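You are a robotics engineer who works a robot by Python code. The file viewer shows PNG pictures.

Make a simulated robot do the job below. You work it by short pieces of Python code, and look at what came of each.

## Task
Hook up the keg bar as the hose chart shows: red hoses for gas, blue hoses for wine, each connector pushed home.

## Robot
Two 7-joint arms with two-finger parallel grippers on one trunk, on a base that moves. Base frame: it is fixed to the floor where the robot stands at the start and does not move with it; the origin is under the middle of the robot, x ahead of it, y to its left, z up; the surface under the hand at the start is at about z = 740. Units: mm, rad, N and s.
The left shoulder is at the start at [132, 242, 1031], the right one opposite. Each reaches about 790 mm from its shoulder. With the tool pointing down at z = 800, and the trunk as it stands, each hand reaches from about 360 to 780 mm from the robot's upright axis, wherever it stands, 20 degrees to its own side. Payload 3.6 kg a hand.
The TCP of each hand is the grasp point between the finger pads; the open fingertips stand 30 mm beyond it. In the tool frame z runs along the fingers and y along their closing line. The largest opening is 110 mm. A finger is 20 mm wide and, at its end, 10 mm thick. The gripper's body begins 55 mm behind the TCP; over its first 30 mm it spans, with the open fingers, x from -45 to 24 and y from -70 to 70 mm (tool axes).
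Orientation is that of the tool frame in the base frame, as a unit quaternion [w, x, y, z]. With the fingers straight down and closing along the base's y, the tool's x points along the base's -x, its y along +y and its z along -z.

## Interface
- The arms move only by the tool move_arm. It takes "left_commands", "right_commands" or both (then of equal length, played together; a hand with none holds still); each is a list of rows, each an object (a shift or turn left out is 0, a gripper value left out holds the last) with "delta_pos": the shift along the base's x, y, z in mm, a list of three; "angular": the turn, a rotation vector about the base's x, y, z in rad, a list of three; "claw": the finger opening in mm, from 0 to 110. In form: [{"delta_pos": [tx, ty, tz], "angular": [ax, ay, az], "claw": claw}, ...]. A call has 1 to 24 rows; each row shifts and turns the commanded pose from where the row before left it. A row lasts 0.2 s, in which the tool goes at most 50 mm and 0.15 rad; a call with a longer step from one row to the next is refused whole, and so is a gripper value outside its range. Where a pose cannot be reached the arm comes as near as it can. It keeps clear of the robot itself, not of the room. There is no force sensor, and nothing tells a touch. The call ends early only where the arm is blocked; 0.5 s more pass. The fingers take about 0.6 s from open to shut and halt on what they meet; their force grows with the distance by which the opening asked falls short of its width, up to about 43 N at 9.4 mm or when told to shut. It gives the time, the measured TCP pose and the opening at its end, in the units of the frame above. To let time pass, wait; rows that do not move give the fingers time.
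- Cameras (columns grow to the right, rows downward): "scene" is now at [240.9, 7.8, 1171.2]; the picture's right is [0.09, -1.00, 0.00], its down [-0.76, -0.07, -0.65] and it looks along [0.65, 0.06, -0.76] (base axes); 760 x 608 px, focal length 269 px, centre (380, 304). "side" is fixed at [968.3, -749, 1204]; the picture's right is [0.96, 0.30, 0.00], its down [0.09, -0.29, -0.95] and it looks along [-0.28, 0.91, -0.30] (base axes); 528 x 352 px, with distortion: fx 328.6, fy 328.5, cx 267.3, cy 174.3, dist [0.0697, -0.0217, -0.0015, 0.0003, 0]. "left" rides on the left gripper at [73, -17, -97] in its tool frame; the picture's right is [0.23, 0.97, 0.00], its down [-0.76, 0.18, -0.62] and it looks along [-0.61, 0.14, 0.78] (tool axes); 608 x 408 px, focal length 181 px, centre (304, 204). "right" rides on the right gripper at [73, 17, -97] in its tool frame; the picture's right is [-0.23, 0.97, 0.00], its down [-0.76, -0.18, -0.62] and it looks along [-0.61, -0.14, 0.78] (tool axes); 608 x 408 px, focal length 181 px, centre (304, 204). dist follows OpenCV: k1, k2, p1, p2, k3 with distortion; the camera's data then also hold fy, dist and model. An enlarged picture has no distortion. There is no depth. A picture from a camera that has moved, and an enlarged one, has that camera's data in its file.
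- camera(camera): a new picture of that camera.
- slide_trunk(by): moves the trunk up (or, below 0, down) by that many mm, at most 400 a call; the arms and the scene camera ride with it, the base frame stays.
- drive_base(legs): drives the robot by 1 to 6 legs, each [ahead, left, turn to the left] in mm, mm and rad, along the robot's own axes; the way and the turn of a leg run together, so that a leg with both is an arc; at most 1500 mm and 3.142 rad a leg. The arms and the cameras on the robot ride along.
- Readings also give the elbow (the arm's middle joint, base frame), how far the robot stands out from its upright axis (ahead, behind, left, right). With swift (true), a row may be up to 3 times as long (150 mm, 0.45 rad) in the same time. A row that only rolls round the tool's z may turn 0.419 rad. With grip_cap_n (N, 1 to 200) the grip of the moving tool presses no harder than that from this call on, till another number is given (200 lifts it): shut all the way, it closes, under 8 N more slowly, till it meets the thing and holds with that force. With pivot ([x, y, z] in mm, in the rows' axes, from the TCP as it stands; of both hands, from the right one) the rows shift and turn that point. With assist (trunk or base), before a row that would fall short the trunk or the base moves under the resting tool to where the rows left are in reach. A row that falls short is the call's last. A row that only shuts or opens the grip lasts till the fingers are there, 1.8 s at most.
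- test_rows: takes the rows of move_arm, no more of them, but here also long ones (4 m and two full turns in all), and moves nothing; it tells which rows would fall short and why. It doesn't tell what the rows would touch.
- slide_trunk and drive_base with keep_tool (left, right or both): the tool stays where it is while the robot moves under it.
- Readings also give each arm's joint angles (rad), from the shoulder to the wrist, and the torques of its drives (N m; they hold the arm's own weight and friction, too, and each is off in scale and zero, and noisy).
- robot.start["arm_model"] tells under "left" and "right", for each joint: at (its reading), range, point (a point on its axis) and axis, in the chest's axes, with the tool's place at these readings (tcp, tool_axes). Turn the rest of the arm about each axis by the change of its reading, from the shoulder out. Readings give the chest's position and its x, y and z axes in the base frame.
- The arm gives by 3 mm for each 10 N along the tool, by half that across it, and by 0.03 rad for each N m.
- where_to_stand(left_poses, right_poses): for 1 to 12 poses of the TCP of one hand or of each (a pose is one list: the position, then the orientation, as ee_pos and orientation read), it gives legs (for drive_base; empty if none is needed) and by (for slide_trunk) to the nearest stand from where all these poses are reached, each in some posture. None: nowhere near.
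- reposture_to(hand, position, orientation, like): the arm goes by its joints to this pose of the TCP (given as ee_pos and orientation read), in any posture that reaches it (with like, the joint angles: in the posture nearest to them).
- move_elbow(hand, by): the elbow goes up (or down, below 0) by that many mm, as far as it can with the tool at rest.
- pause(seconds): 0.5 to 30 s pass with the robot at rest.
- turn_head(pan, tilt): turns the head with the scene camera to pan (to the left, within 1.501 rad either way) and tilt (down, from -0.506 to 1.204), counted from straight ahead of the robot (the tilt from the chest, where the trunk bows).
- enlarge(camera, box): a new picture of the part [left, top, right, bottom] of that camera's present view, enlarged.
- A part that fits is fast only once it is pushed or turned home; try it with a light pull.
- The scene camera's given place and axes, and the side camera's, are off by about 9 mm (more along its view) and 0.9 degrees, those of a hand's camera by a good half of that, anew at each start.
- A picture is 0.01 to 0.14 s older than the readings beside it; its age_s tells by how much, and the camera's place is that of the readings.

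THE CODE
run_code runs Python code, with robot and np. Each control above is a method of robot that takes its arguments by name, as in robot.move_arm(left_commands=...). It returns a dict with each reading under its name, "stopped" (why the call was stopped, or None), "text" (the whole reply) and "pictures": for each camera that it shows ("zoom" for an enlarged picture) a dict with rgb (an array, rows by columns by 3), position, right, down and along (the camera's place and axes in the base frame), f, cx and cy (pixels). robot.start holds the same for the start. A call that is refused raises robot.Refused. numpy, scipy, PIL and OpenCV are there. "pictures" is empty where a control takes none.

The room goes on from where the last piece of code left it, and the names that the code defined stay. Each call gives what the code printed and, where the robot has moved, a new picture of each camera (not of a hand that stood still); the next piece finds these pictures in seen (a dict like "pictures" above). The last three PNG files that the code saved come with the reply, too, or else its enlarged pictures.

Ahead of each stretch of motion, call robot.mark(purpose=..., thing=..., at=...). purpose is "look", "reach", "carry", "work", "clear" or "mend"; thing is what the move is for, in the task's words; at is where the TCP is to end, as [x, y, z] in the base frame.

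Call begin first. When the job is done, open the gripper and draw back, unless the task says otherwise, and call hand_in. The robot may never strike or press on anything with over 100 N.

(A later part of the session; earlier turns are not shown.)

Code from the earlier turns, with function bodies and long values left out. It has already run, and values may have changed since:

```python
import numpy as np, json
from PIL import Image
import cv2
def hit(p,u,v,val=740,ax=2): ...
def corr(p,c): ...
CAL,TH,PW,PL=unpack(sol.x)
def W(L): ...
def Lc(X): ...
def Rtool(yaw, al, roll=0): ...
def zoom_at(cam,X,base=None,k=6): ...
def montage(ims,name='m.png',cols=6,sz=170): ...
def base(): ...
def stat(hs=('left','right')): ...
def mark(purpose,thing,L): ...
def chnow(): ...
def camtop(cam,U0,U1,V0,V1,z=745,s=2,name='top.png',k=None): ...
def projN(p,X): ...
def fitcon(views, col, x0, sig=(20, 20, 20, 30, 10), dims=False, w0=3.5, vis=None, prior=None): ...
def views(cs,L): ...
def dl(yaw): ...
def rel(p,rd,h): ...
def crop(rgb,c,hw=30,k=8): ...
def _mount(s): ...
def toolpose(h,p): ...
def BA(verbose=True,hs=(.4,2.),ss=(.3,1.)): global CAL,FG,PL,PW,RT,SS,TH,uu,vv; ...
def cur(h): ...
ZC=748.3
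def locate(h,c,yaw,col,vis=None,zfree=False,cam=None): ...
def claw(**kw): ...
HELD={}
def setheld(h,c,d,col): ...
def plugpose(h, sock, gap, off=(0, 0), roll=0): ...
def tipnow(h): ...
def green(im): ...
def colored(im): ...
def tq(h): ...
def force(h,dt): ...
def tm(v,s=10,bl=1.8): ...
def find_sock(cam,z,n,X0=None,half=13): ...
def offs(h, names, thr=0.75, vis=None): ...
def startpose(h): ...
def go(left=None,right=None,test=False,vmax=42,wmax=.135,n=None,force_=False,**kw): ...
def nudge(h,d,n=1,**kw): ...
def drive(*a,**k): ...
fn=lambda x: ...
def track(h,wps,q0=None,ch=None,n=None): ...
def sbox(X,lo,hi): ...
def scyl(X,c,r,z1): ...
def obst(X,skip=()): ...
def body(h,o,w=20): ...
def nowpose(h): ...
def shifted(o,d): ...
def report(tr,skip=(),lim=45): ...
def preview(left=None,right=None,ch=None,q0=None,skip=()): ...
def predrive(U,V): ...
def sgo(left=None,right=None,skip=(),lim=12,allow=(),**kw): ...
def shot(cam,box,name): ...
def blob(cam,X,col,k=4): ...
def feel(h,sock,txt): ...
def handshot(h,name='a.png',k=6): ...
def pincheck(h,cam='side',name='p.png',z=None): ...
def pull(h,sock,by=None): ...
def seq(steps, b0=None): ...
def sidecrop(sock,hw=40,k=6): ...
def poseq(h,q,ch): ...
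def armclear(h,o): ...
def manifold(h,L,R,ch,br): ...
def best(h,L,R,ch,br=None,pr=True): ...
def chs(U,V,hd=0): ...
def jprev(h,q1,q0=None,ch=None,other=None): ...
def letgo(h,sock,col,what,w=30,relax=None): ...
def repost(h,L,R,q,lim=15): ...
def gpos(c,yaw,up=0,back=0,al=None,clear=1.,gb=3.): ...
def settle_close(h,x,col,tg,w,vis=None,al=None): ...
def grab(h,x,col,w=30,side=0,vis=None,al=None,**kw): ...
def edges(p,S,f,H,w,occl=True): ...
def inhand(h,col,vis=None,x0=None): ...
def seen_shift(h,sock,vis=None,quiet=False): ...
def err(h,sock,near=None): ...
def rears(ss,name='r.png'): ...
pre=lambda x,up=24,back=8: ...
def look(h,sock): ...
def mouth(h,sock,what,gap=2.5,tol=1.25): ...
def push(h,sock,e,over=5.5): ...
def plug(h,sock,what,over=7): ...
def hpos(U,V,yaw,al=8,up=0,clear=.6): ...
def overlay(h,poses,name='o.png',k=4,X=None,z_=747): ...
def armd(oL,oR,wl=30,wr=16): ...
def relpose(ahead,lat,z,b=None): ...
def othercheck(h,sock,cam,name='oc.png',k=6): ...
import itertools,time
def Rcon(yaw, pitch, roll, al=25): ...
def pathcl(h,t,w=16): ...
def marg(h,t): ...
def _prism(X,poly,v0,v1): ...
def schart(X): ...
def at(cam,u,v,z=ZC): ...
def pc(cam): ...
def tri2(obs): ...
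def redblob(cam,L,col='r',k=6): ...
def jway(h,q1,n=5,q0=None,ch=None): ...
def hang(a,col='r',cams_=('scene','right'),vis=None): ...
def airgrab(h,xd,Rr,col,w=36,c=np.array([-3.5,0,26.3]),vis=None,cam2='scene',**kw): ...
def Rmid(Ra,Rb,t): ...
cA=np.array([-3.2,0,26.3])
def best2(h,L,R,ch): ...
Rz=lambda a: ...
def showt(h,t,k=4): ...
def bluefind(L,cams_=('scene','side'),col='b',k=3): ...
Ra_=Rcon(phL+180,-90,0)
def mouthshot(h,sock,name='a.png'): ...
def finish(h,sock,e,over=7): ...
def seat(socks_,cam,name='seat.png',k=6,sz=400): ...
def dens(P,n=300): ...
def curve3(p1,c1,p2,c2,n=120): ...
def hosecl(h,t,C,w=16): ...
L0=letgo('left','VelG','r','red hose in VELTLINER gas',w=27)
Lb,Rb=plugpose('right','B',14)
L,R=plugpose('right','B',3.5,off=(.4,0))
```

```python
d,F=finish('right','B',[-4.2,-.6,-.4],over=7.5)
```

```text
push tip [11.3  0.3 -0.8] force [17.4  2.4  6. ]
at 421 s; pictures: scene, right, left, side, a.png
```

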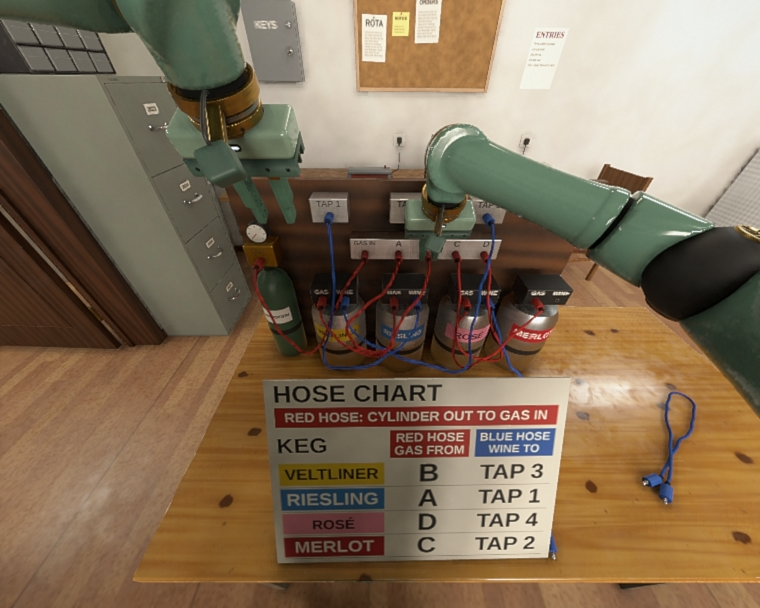

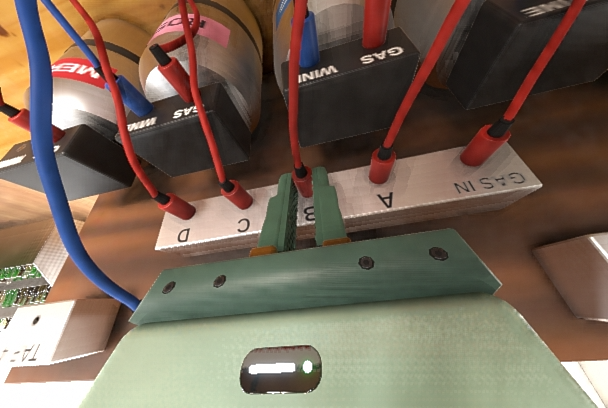

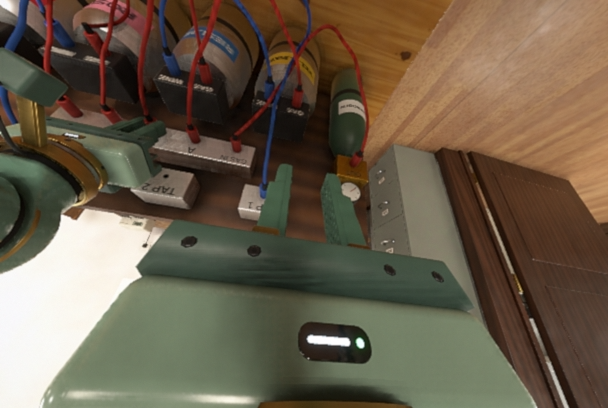

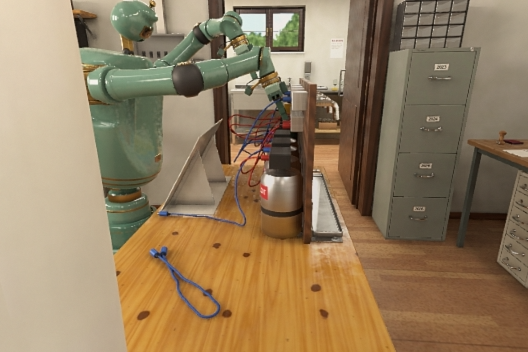

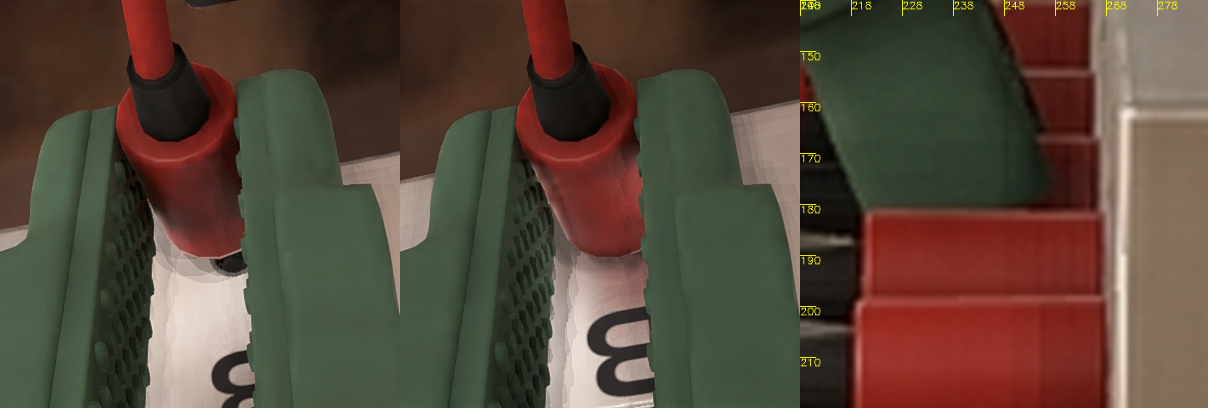

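```python
HELD_R=dict(HELD['right']);LT4,RT4=plugpose('right','T4',-10)
t0=time.time()
for B in((110,-40,0),(110,-110,0),(110,-40,-12),(110,30,-12)):
    ch=chs(*B);print(B,'T4',best2('right',LT4,RT4,ch))
    for (U,V,yaw),al in itertools.product(((585,-14,-24),),(8,-8)):
        L=hpos(U,V,yaw,abs(al))+(dl(yaw)*60*np.sin(np.radians(8)) if al<0 else 0);print('   pinch',al,best2('left',L,Rtool(yaw,al),ch))
    out=[]
    for Cc in([570,-130,880],[540,-150,880],[600,-130,880]):
        for ph in(30,55,110,130):
            Rr=Rcon(ph+180,-90,0);r=best2('right',np.array(Cc)-Lc(Rr@cA),Rr,ch)
            if r: out.append((r,Cc,ph))
    for o in sorted(out,key=lambda o:-o[0][0])[:4]: print('   air',o)
print(time.time()-t0)
```

```text
(110, -40, 0) T4 (np.float64(1.11), [2.15, 0.06, -1.72, 1.02, 2.15, -1.72, 1.49], 84, 'tap', np.float64(0.46), array([ 484., -272., 1271.]))
   pinch 8 (np.float64(0.14), [1.9, 0.01, -2.44, 1.61, -1.78, 0.75, -2.15], 9, 'chart', np.float64(0.12), array([ 506.,  184., 1176.]))
   pinch -8 (np.float64(0.39), [1.76, -0.01, -2.29, 1.29, -1.52, 1.16, -2.74], 24, 'plugs', np.float64(0.26), array([ 506.,  177., 1136.]))
   air ((np.float64(0.79), [1.76, 0.94, -2.29, 2.22, -0.51, -0.48, -1.07], 102, 'pillar', np.float64(0.28), array([ 395., -522., 1136.])), [570, -130, 880], 55)
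   air ((np.float64(0.65), [1.15, 0.89, -1.61, 2.29, 0.12, -1.1, -1.45], 127, 'pillar', np.float64(0.22), array([ 373., -506., 1027.])), [600, -130, 880], 30)
   air ((np.float64(0.65), [1.71, 0.36, -2.26, 0.95, -2.63, -1.82, 1.53], 70, 'keg', np.float64(0.23), array([ 493., -370., 1122.])), [600, -130, 880], 130)
   air ((np.float64(0.63), [1.8, 0.89, -2.29, 2.12, -0.6, -0.42, -0.95], 104, 'pillar', np.float64(0.22), array([ 407., -511., 1143.])), [600, -130, 880], 55)
(110, -110, 0) T4 (np.float64(0.58), [2.09, -0.2, -1.6, 0.69, 2.08, -1.8, 1.46], 84, 'tap', np.float64(0.2), array([ 477., -261., 1252.]))
   pinch 8 (np.float64(0.13), [1.93, 0.19, -2.49, 1.74, -1.9, 0.71, -2.15], 8, 'chart', np.float64(0.08), array([ 503.,  174., 1184.]))
   pinch -8 (np.float64(0.39), [1.66, 0.28, -2.09, 1.45, -1.86, 1.32, -2.78], 24, 'plugs', np.float64(0.23), array([ 499.,  192., 1111.]))
   air ((np.float64(1.02), [1.71, 0.7, -2.17, 2.1, -0.25, -0.58, -1.15], 66, 'pillar', np.float64(0.38), array([ 448., -534., 1125.])), [600, -130, 880], 55)
   air ((np.float64(0.89), [1.12, 0.6, -1.2, 1.5, 2.55, -1.33, 2.11], 103, 'pillar', np.float64(0.31), array([ 422., -505., 1001.])), [570, -130, 880], 110)
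   air ((np.float64(0.88), [1.11, 0.51, -1.1, 1.34, 2.55, -1.48, 2.14], 99, 'keg', np.float64(0.31), array([ 431., -481.,  993.])), [600, -130, 880], 110)
   air ((np.float64(0.87), [1.13, 0.84, -1.53, 2.2, 0.31, -0.61, -2.04], 78, 'pillar', np.float64(0.31), array([ 381., -565., 1019.])), [570, -130, 880], 55)
(110, -40, -12) T4 None
   pinch 8 (np.float64(0.32), [1.79, 0.42, -2.28, 1.84, -2.19, 1.01, -2.04], 19, 'chart', np.float64(0.29), array([ 553.,  222., 1144.]))
   pinch -8 (np.float64(0.41), [1.6, 0.42, -2.0, 1.57, -1.99, 1.38, -2.58], 24, 'plugs', np.float64(0.42), array([ 548.,  220., 1097.]))
   air ((np.float64(1.11), [1.15, 0.63, -1.55, 2.12, 0.24, -0.98, -1.69], 162, 'table', np.float64(0.4), array([ 327., -496., 1000.])), [600, -130, 880], 30)
   air ((np.float64(0.87), [1.12, 0.22, -0.9, 1.0, 2.55, -1.93, 2.23], 99, 'keg', np.float64(0.31), array([ 388., -392.,  985.])), [600, -130, 880], 110)
   air ((np.float64(0.85), [1.74, 0.46, -2.26, 2.21, 0.07, -1.18, -0.87], 143, 'pillar', np.float64(0.3), array([ 400., -471., 1131.])), [570, -130, 880], 30)
   air ((np.float64(0.77), [1.64, 0.06, -2.2, 0.73, -2.59, -1.97, 1.64], 88, 'keg', np.float64(0.27), array([ 445., -353., 1101.])), [570, -130, 880], 130)
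(110, 30, -12) T4 (np.float64(0.77), [2.07, -0.13, -1.55, 0.77, 2.06, -1.74, 1.24], 84, 'tap', np.float64(0.27), array([ 440., -217., 1248.]))
   pinch 8 (np.float64(0.34), [1.65, 0.28, -2.08, 1.67, -2.22, 1.18, -2.13], 19, 'chart', np.float64(0.48), array([ 553.,  247., 1108.]))
   pinch -8 (np.float64(0.41), [1.58, 0.21, -1.97, 1.38, -1.94, 1.41, -2.58], 24, 'plugs', np.float64(0.42), array([ 548.,  225., 1089.]))
   air ((np.float64(1.04), [1.17, 0.84, -1.55, 2.14, 0.21, -0.75, -1.76], 162, 'table', np.float64(0.37), array([ 286., -472., 1027.])), [600, -130, 880], 30)
   air ((np.float64(0.89), [1.65, 0.16, -2.25, 0.7, -2.51, -2.13, 1.65], 88, 'keg', np.float64(0.32), array([ 438., -315., 1102.])), [570, -130, 880], 130)
   air ((np.float64(0.78), [1.23, 0.89, -1.68, 2.24, 0.1, -0.82, -1.61], 162, 'table', np.float64(0.27), array([ 281., -482., 1041.])), [570, -130, 880], 30)
   air ((np.float64(0.7), [1.71, 0.32, -2.25, 0.94, -2.62, -1.64, 1.52], 99, 'keg', np.float64(0.24), array([ 422., -362., 1121.])), [600, -130, 880], 110)
13.79753041267395
at 421 s; pictures: none, as the robot has not moved
```

```python
b=base();B7=(112,-45,0)
L0=letgo('right','B','r','red hose in outlet B',w=30)
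RLw=Rmid(Rtool(b[2],25),Rz(b[2]-7)@Ra_,.5)
sgo(right=[(L0+[-22,0,48],None),([670,200,1170],Rtool(10,25),20),(relpose(480,-110,1195),Rtool(55,25),0)],left=[(relpose(450,170,1215),RLw,38)],skip=('B',))
rears(['B'])
mark('reach','blue hose of ROSÉ wine',[430,10,770])
seq([('drive',)+B7]);drive(*B7);stat()
camtop('scene',320,760,-520,160,z=745,s=1.6,name='top.png');
```

```text
clearance {('right', 'man'): (13, 'finger', 0), ('right', 'tap'): (17, 'body', 0), ('right', 'plugs'): (27, 'finger', 0)} of 19
0 drive clearance {} of 20
left tcp [ 561.5  129.4 1215.6] yaw/pitch/roll [ 20.6 -43.  -14.8] w 37.0 elbow [ 377.5  389.  1320.5] q [2.54, 0.74, -1.94, 1.62, -1.22, 1.88, -2.34]
right tcp [ 593.  -151.6 1194.4] yaw/pitch/roll [55.   0.2  0. ] w 0.0 elbow [ 460.2 -446.2 1212.1] q [1.92, 0.63, -1.07, 1.82, 2.45, -2.08, 1.02]
base [109.9 -41.9   0.3] chest [ 178.5  -44.9 1157.1] t 427.9 stopped None
at 428 s; pictures: scene, right, left, side, r.png, top.png
```

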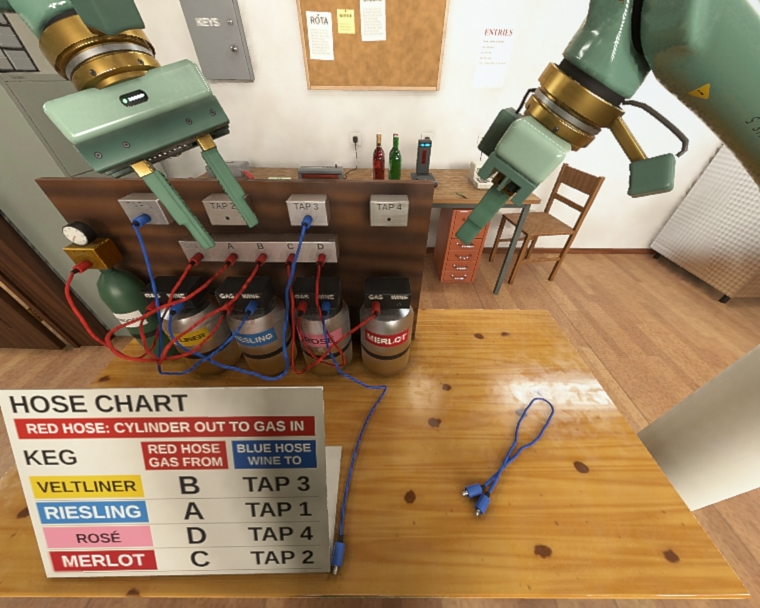

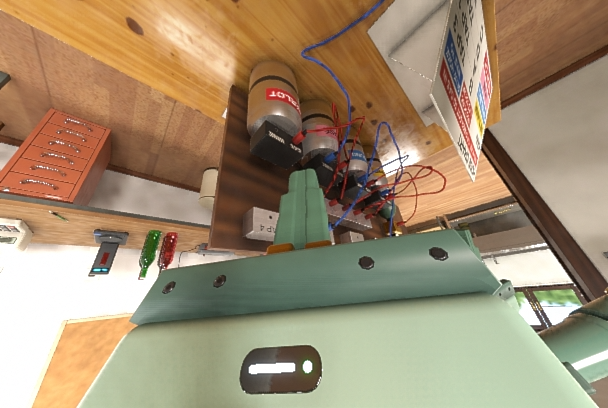

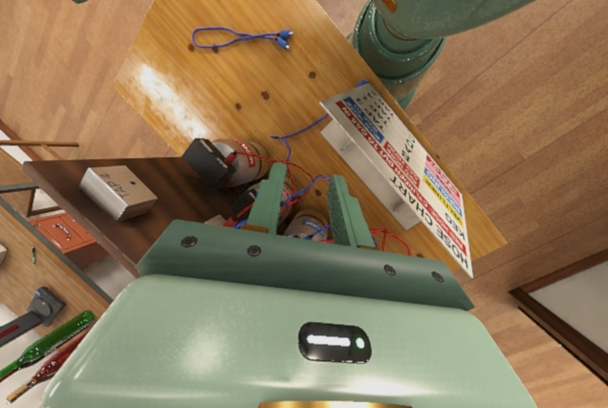

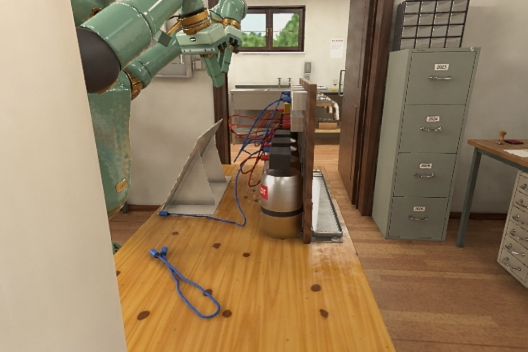

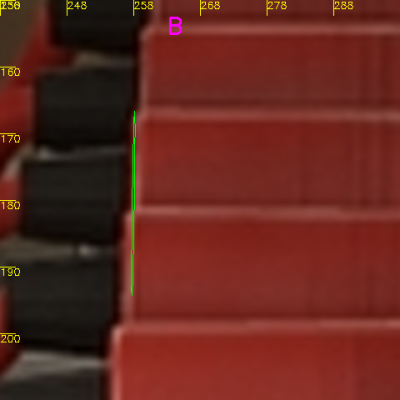

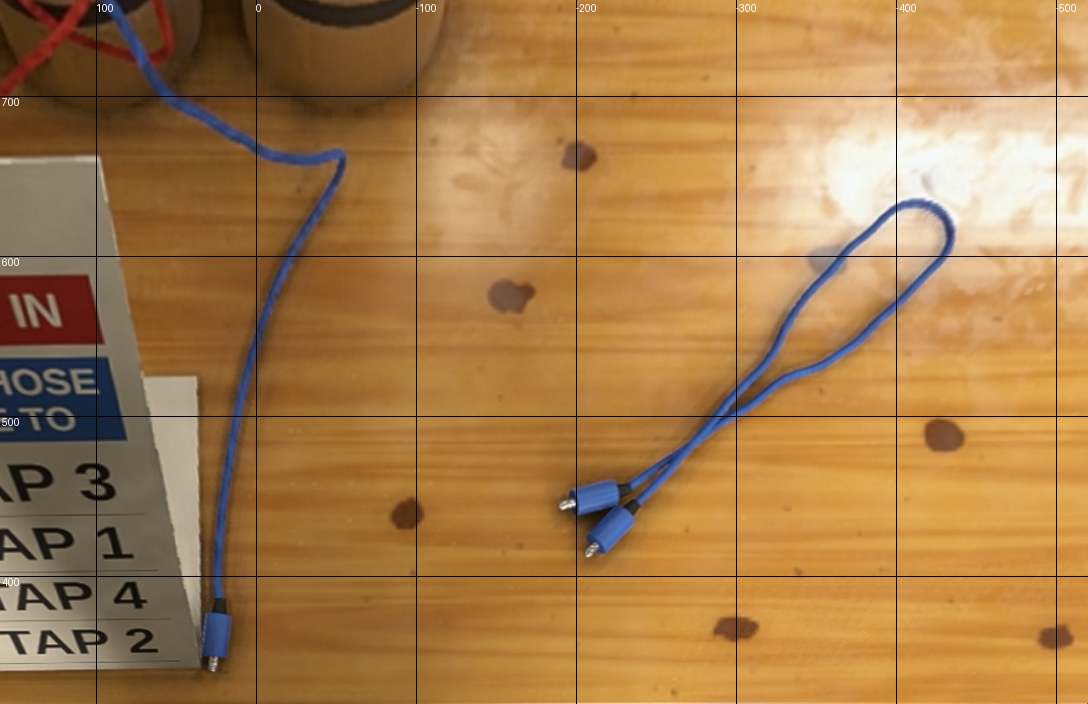

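```python
def rakepose(U,V,yaw=90,al=38,z=741.4):
    R=Rtool(yaw,al);return np.array([U,V,z])-Lc(R@[10,0,30]),R
Lr0,Rr0=rakepose(462,27);Lr1,Rr1=rakepose(505,-125,yaw=100,al=30);print(Lr0,Lr1)
print(best2('right',Lr0,Rr0,chnow()))
seq([dict(right=[([520,-80,980],Rtool(80,33)),(Lr0+[2,-22,45],Rr0),(Lr0+[0,-3,22],Rr0)]),dict(right=[(Lr0,Rr0)]),dict(right=[(Lr1,Rr1)])])
```

```text
[462.   16.4 771.2] [ 506.1 -131.2  772.4]
(0.61, [1.11, 0.41, -1.66, 1.9, 1.15, -0.92, 0.23], 37, 'table', np.float64(0.62), array([ 436., -384.,  974.]))
0 right ok [0.67, 0.35, -1.12, 1.96, 1.24, -1.42, 0.06] elbow [ 353. -367.  893.] margin 0.3 j 4 |q6| 1.42
  clearance {('right', 'chart'): (23, 'body', 22), ('right', 'table'): (25, 'finger', 22)} of 23
1 right ok [0.64, 0.33, -1.13, 1.9, 1.2, -1.36, -0.01] elbow [ 345. -363.  887.] margin 0.58 j 4 |q6| 1.36
  clearance {('right', 'chart'): (7, 'finger', 1), ('right', 'table'): (3, 'finger', 1)} of 2
2 right ok [0.75, 0.67, -1.05, 1.91, 1.6, -1.46, -0.36] elbow [ 353. -460.  943.] margin 0.58 j 4 |q6| 1.37
  clearance {('right', 'chart'): (17, 'finger', 0), ('right', 'table'): (3, 'finger', 7)} of 8
at 428 s; pictures: none, as the robot has not moved
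```

```python
sgo(right=[([520,-80,980],Rtool(80,33)),(Lr0+[2,-22,45],Rr0),(Lr0+[0,-3,20],Rr0)]);stat(['right'])
z=zoom_at('right',W([462,22,743]),k=3);p=corr(z,CAL['right']);im=cv2.resize(z['rgb'],None,fx=1.5,fy=1.5,interpolation=cv2.INTER_CUBIC)
X=W(Lr0)+np.array([[10,-10,30],[10,10,30],[-10,10,30],[-10,-10,30]])@Rr0.T
cv2.polylines(im,[np.round(projN(p,X)*1.5).astype(np.int32)],True,(0,255,0),1);Image.fromarray(im).save('o.png')
shot('side',[150,170,250,240],'s.png');
```

```text
clearance {('right', 'chart'): (22, 'finger', 22), ('right', 'table'): (23, 'finger', 22)} of 23
right tcp [462.3  14.8 791.3] yaw/pitch/roll [90.1 12.9  0.1] w 0.0 elbow [ 351.2 -368.4  896.1] q [0.67, 0.35, -1.12, 1.94, 1.24, -1.41, 0.05]
base [109.9 -41.5   0.3] chest [ 177.1  -43.2 1156.5] t 431.2 stopped None
at 431 s; pictures: scene, right, side, o.png, s.png
```

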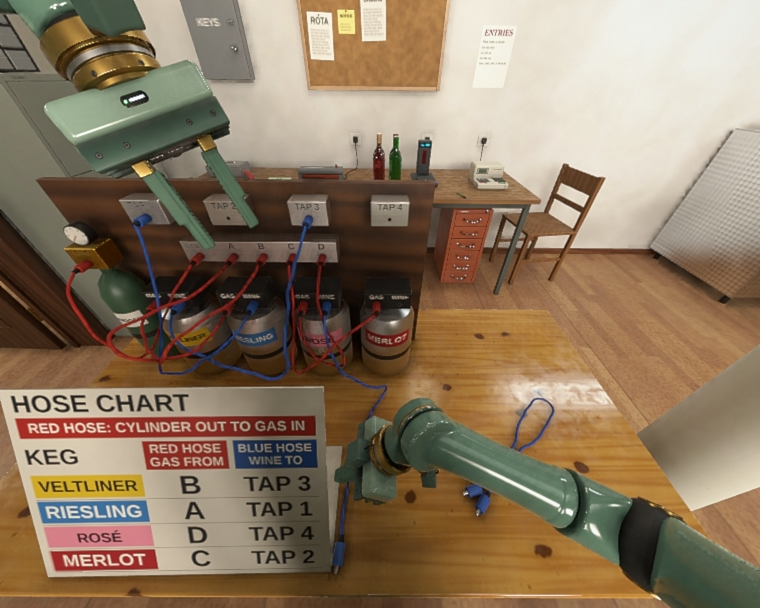

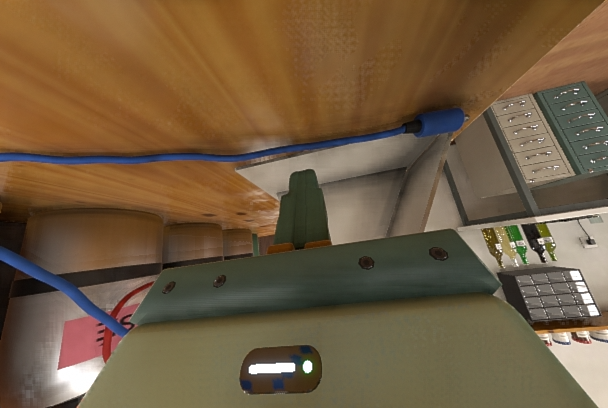

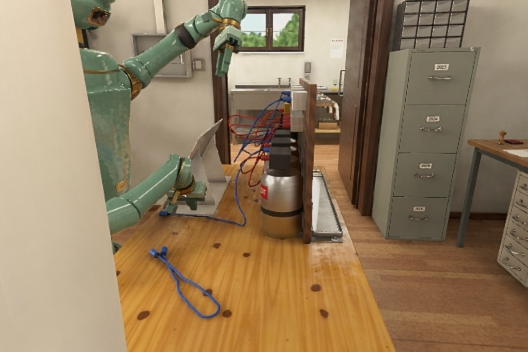

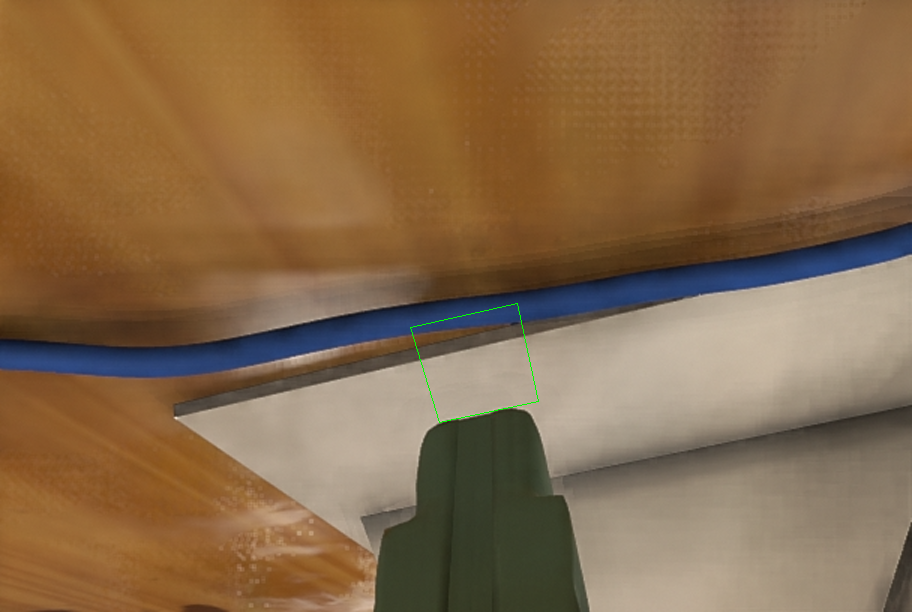

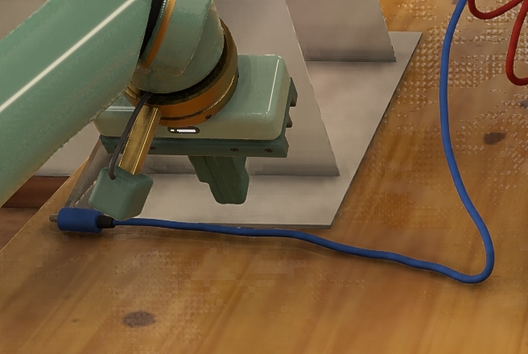

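```python
print([Lc(hit(p,465/1.5,312/1.5,zz)) for zz in(743,745,747)],'plate edge',Lc(hit(p,465/1.5,336/1.5,740)))
Lr0,Rr0=rakepose(462,29.5,z=741.8);Lr1,Rr1=rakepose(505,-120,yaw=100,al=30,z=741.8)
mark('work','blue hose of ROSÉ wine',Lr1)
sgo(right=[(Lr0+[0,0,10],Rr0),(Lr0,Rr0)],vmax=10)
sgo(right=[(Lr0+[4,-25,0],Rr0),(Lr1,Rr1)],vmax=24);stat(['right'])
camtop('scene',320,760,-520,160,z=745,s=1.6,name='top.png');shot('side',[130,170,270,270],'s.png');
```

```text
[array([461.1,  23.5, 743. ]), array([460.7,  20.2, 745. ]), array([460.3,  17. , 747. ])] plate edge [463.5  36.7 740. ]
clearance {('right', 'chart'): (5, 'finger', 0), ('right', 'table'): (3, 'finger', 0)} of 1
clearance {('right', 'chart'): (15, 'finger', 0), ('right', 'table'): (3, 'finger', 0)} of 8
right tcp [ 506.8 -126.5  771.8] yaw/pitch/roll [100.2   5.1  -0.3] w 0.0 elbow [ 352.8 -457.5  941.5] q [0.76, 0.66, -1.06, 1.91, 1.59, -1.45, -0.36]
base [109.9 -41.5   0.3] chest [ 177.2  -43.3 1156.2] t 434.4 stopped None
at 434 s; pictures: scene, right, side, top.png, s.png
```

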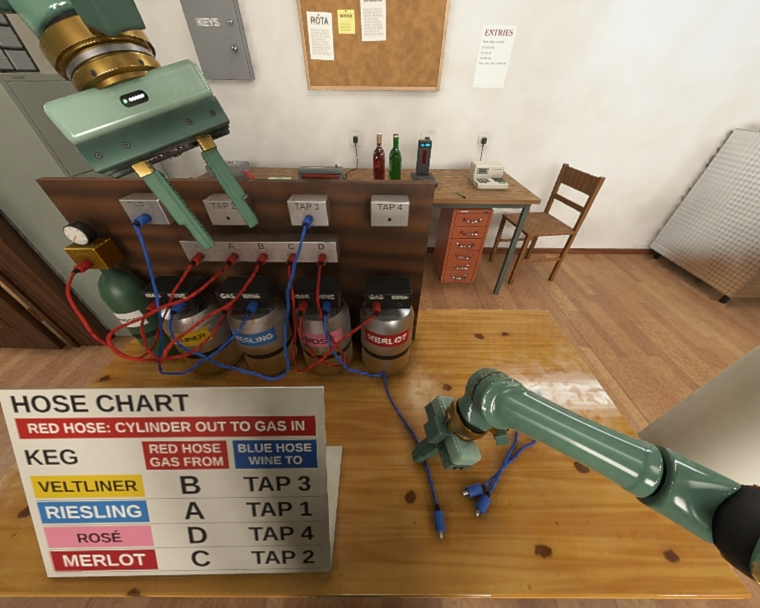

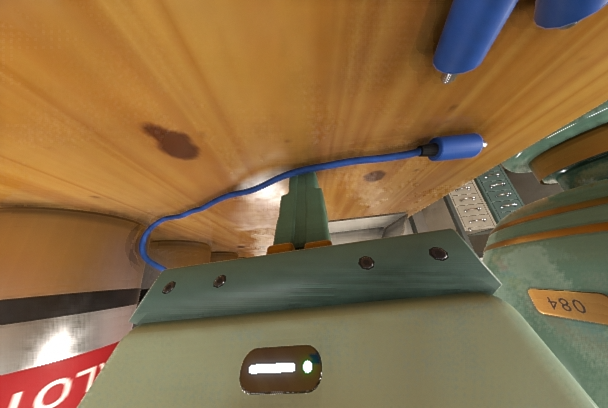

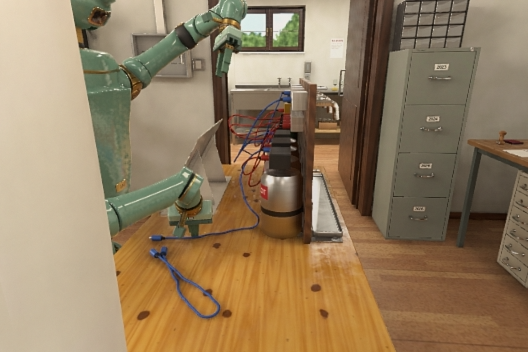

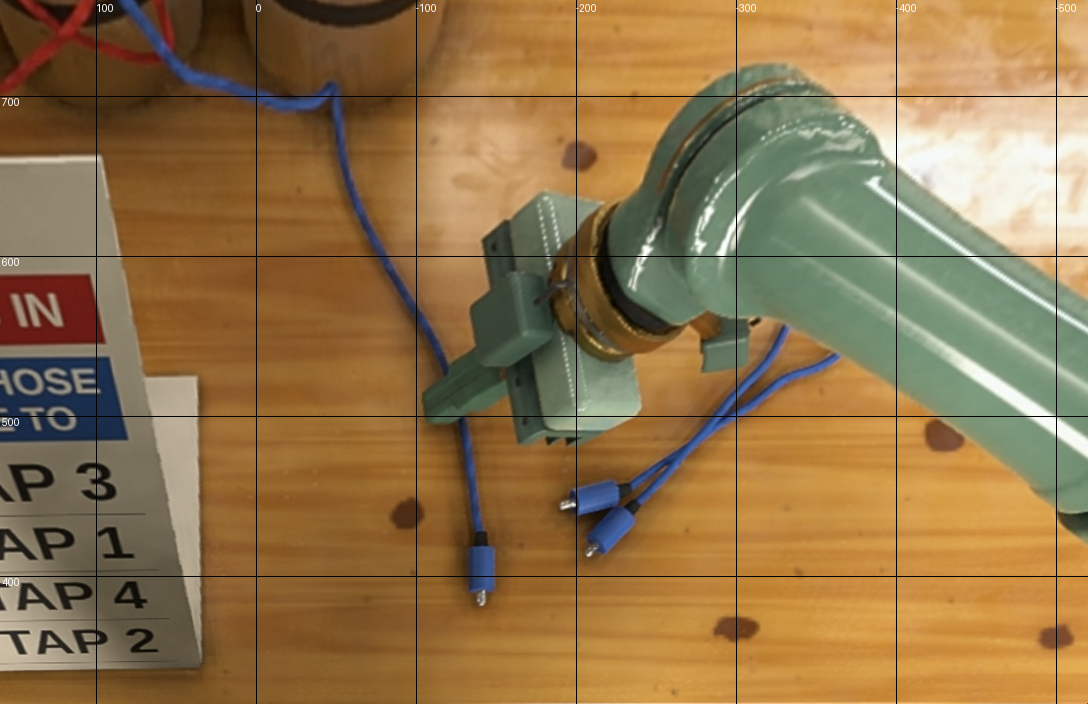

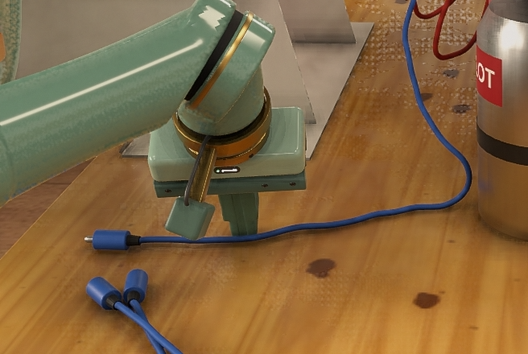

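```python
vis=[];xA=fitcon(views(['scene','side'],[405,-140,ZC]),'b',[405,-140,ZC,180,0],vis=vis,w0=5);print(xA);montage(vis,cols=4,sz=250);xA[2]=ZC
LA,RA=pre(xA);P,R=cur('right');L0=Lc(P)
print(best2('right',gpos(xA,xA[3]),RA,chnow()))
LT,RT4=plugpose('right','T4',14) if 'right' in HELD else (np.array([726,-55,1140.]),Rtool(0,25))
toA=[(L0+[0,6,25],None),([470,-125,825],Rtool(140,27),28),(LA+[4,0,10],RA,28)]
upA=[(LA+[5,0,40],RA),([500,-140,930],Rtool(140,25)),([590,-120,1080],Rtool(70,25)),([660,-70,1150],Rtool(10,25)),(LT,RT4)]
seq([dict(right=toA),dict(right=[(gpos(xA,xA[3]),RA)]),dict(right=upA,skip=('T4',))])
```

```text
[ 403.3 -140.2  748.5  179.3    1.4]
(np.float64(1.08), [1.5, 0.47, -2.0, 1.92, 2.02, -1.41, -1.32], 68, 'table', np.float64(0.57), array([ 476., -402., 1070.]))
0 right ok [1.05, 0.53, -1.34, 1.95, 2.14, -2.15, -1.0] elbow [ 419. -416.  975.] margin 0.56 j 4 |q6| 1.49
  clearance {('right', 'table'): (20, 'finger', 0)} of 22
1 right ok [0.94, 0.52, -1.34, 1.92, 2.02, -2.12, -1.06] elbow [ 401. -414.  953.] margin 0.58 j 4 |q6| 2.12
  clearance {('right', 'table'): (3, 'finger', 1)} of 2
2 right ok [2.11, 0.13, -1.6, 1.2, 2.09, -1.82, 1.65] elbow [ 491. -295. 1262.] margin 0.51 j 4 |q6| 1.72
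  clearance {('right', 'table'): (22, 'finger', 0), ('right', 'tap'): (31, 'finger', 48)} of 49
at 434 s; pictures: m.png
```

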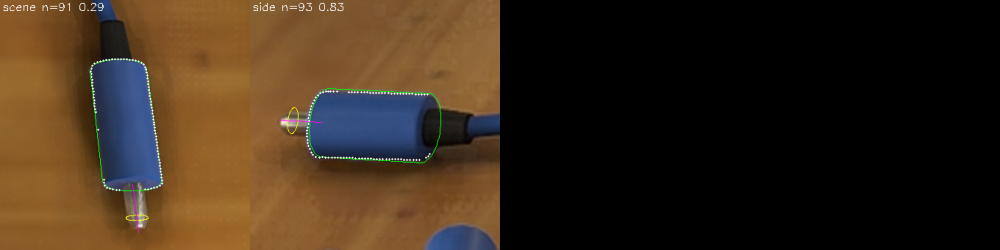

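```python
mark('reach','blue hose for TAP 4',gpos(xA,xA[3]))
sgo(right=toA,wmax=.145);stat(['right'])
vis=[];x=locate('right',xA[:3],xA[3],'b',vis);print(x)
overlay('right',[(gpos(x,x[3]),Rtool(x[3],25),28)])
```

```text
clearance {('right', 'table'): (20, 'finger', 0)} of 22
right tcp [ 430.1 -139.3  806.9] yaw/pitch/roll [179.2   0.2  -0.1] w 28.2 elbow [ 417.1 -416.2  975.8] q [1.05, 0.53, -1.35, 1.95, 2.13, -2.14, -1.01]
base [109.9 -41.5   0.3] chest [ 177.   -43.3 1156.7] t 437.4 stopped None
[ 402.9 -144.   748.3  210.2    0. ]
at 437 s; pictures: scene, right, side, o.png
```

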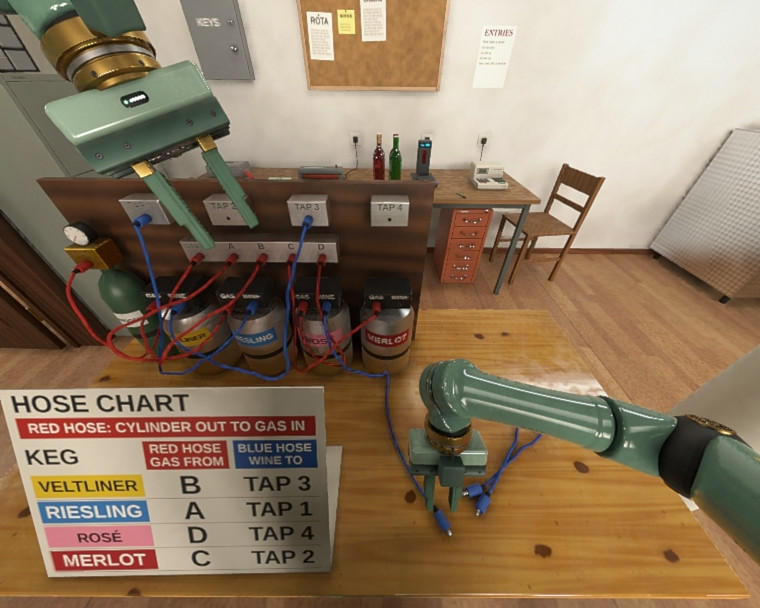

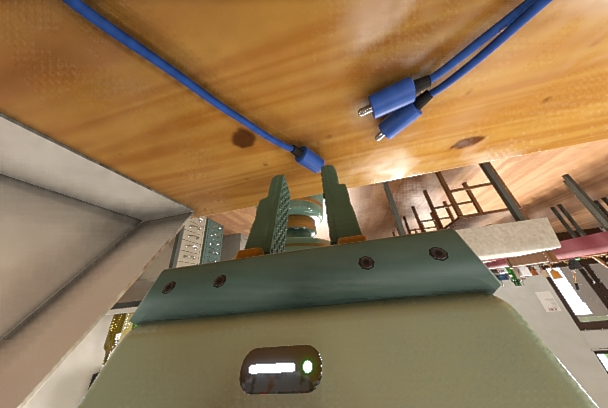

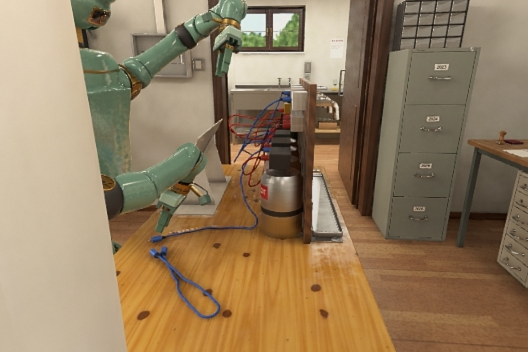

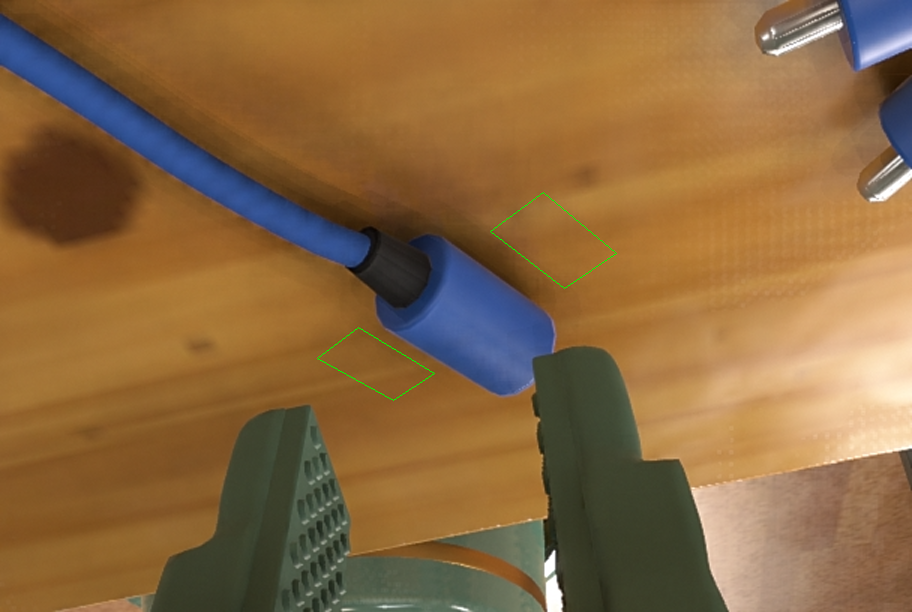

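```python
LA,RA=pre(x,up=20,back=6)
seq([dict(right=[(LA,RA),(gpos(x,x[3]),RA)])])
sgo(right=[(LA,RA)],wmax=.145)
vis=[];x=grab('right',x,'b',w=28,vis=vis);montage(vis,cols=4,sz=250);stat(['right'])
```

```text
0 right ok [1.02, 0.4, -1.46, 1.88, 2.11, -2.35, -1.3] elbow [ 423. -379.  958.] margin 0.51 j 6 |q6| 2.17
  clearance {('right', 'table'): (3, 'finger', 8)} of 9
clearance {('right', 'table'): (23, 'finger', 7)} of 8
seen [ 404.9 -144.8  748.3  209.9   -0. ]
clearance {('right', 'table'): (3, 'finger', 1)} of 2
landed off: along 0.1 right -0.1 up -0.5
right in hand [-3.06, 0.02, 28.14] tilt 25.0 skew 0.1
width 13.7 expected [-3.4  0.  27.9] front clearance 5.9 axis z 747.9
right tcp [ 417.9 -137.7  772.2] yaw/pitch/roll [-150.4   -0.2    0.1] w 13.7 elbow [ 425.7 -383.9  956.7] q [1.02, 0.41, -1.45, 1.88, 2.11, -2.35, -1.3]
base [109.9 -41.5   0.3] chest [ 178.1  -42.7 1156.4] t 440.5 stopped None
at 441 s; pictures: scene, right, side, m.png
```

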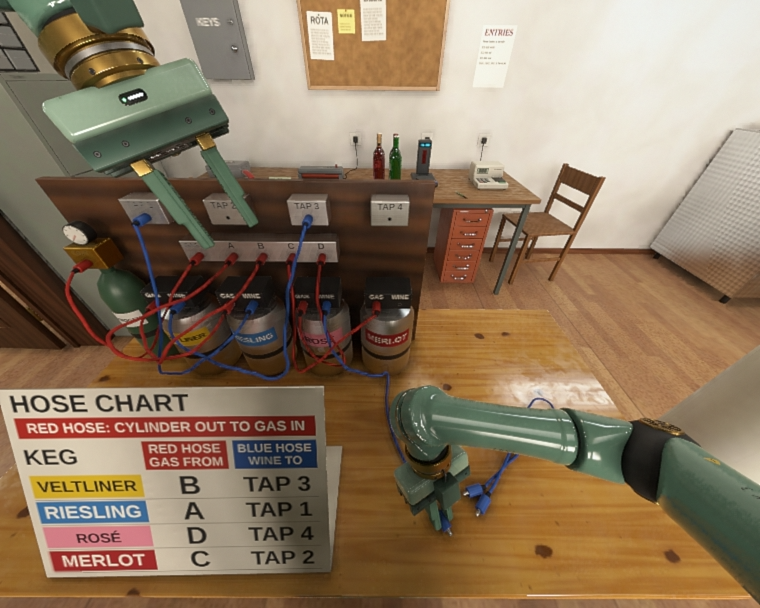

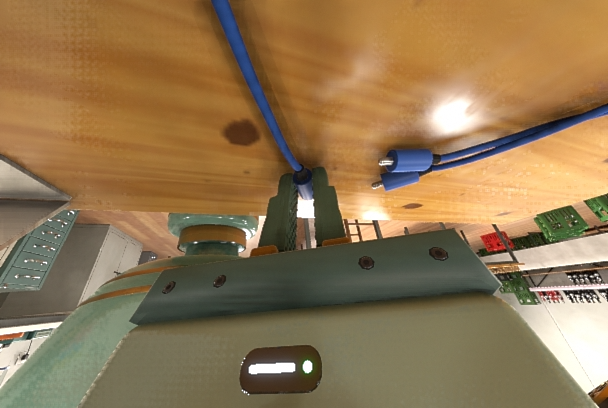

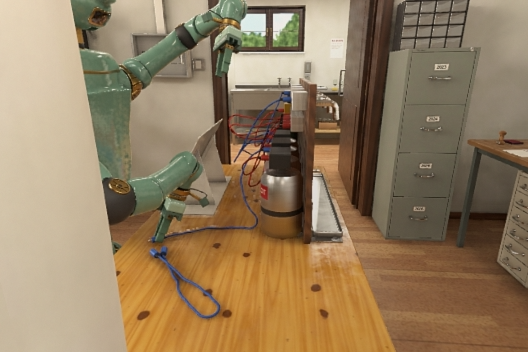

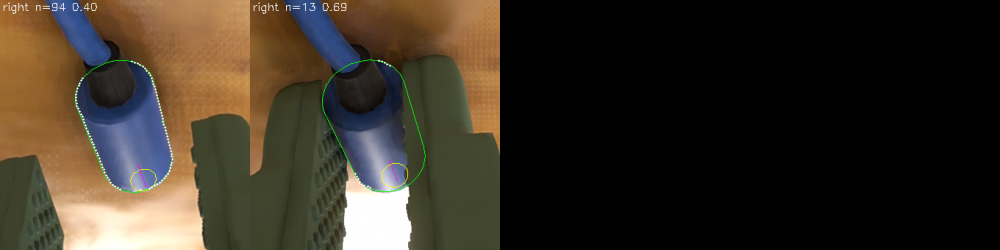

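```python
LT,RT4=plugpose('right','T4',14);P,R=cur('right');L0=Lc(P)
for pit in(0,-15):
    upA=[(L0+[8,0,60],None),([485,-145,970],Rcon(185,pit*.6,0)),([545,-155,1090],Rcon(130,pit,0)),([585,-130,1160],Rcon(65,pit*.5,0)),([660,-65,1165],Rtool(8,25)),(LT+[-12,0,8],RT4),(LT,RT4)]
    seq([dict(right=upA,skip=('T4',))]);go(right=upA,test=True,wmax=.145)
```

```text
0 right ok [2.29, 0.1, -1.9, 1.21, 2.25, -1.56, 1.53] elbow [ 472. -287. 1306.] margin 0.1 j 5 |q6| 1.53
  clearance {('right', 'table'): (23, 'finger', 0), ('right', 'tap'): (32, 'finger', 58)} of 59
30 rows: every row is in reach
0 right ok [2.29, 0.1, -1.91, 1.21, 2.25, -1.56, 1.53] elbow [ 472. -287. 1307.] margin 0.21 j 5 |q6| 1.55
  clearance {('right', 'table'): (23, 'finger', 0), ('right', 'tap'): (32, 'finger', 58)} of 59
30 rows: every row is in reach
at 441 s; pictures: scene, side
```

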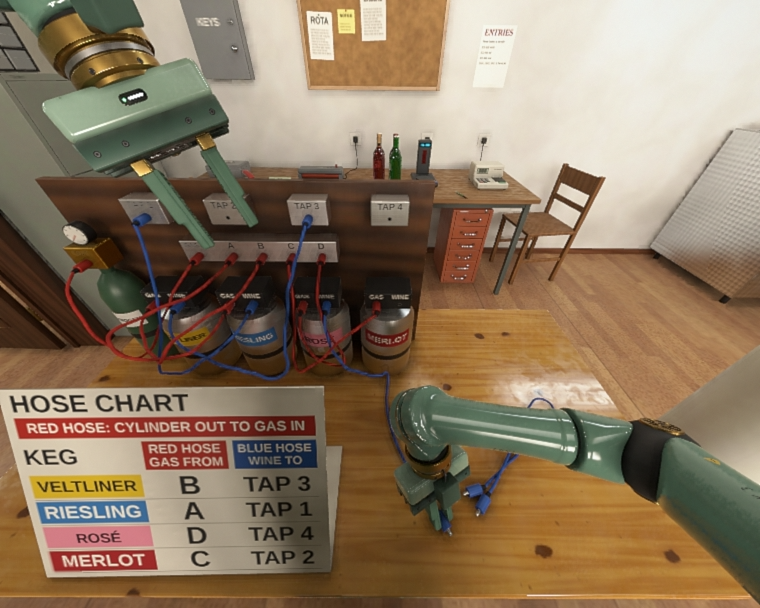

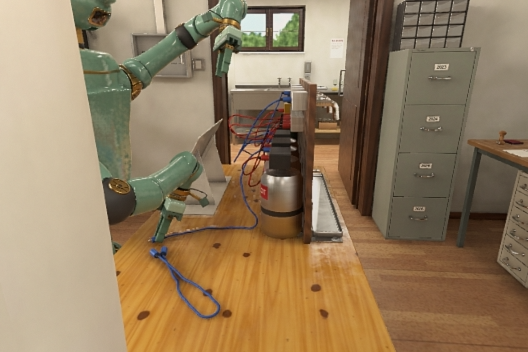

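```python
upA=[(L0+[8,0,60],None),([485,-145,970],Rcon(185,-3,0)),([545,-155,1090],Rcon(130,-5,0)),([585,-130,1160],Rcon(65,0,0)),([625,-95,1168],Rtool(30,25))]
mark('carry','blue hose to TAP 4',LT)
sgo(right=upA,wmax=.145);stat(['right'])
shot('side',[170,50,320,260],'s.png');
```

```text
clearance {('right', 'table'): (22, 'finger', 0)} of 50
right tcp [ 623.3  -94.5 1169.5] yaw/pitch/roll [30.1  0.2  0.1] w 13.7 elbow [ 444.6 -399.9 1310.3] q [2.34, 0.48, -1.7, 1.75, 2.26, -1.55, 1.23]
base [109.9 -41.5   0.3] chest [ 178.1  -42.3 1156.5] t 447.3 stopped None
at 448 s; pictures: scene, right, side, s.png
```

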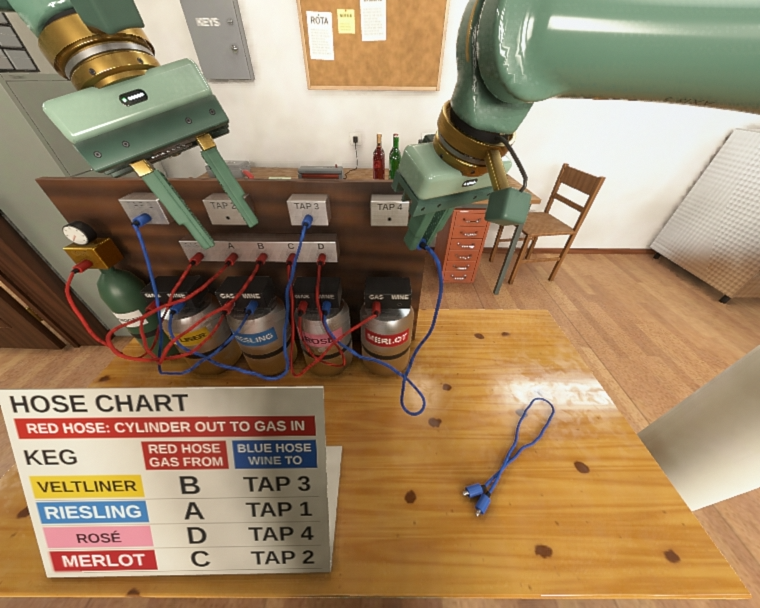

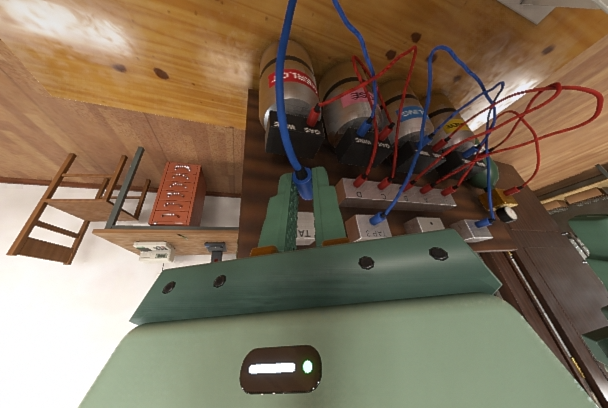

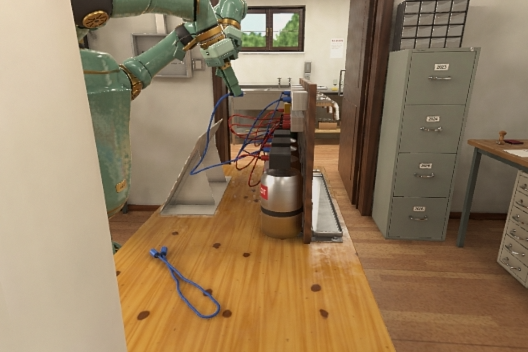

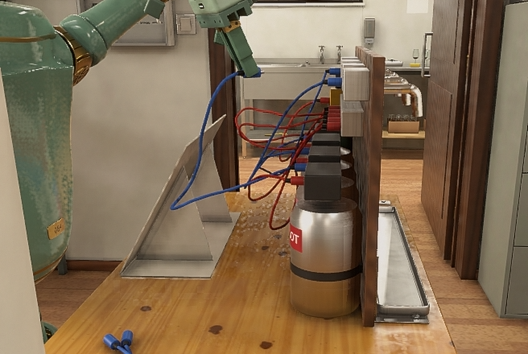

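```python
sgo(right=[([675,-62,1160],Rtool(5,25)),(LT+[-12,0,6],RT4),(LT,RT4)],skip=('T4',),vmax=30)
IH=look('right','T4');stat(['right']);mouthshot('right','T4')
```

```text
clearance {('right', 'tap'): (32, 'finger', 8)} of 9
right in hand [-2.92, 0.45, 28.33] tilt 25.1 skew 0.1
  T4 0.83 [-0.8 -1.1]; MerW 0.95 [-0.4 -1.9] -> [-0.4 -0.7 -0.9]
tip - socket [-14.8  -0.4  -2. ]
px/mm 17.80084212279355
right tcp [ 724.5  -56.1 1137.4] yaw/pitch/roll [ 0.2 -0.   0. ] w 13.7 elbow [ 476.9 -286.  1303. ] q [2.27, 0.11, -1.88, 1.22, 2.23, -1.58, 1.54]
base [109.9 -41.6   0.3] chest [ 178.1  -42.9 1156.5] t 449.4 stopped None
at 450 s; pictures: scene, right, side, m.png, p.png, a.png
```

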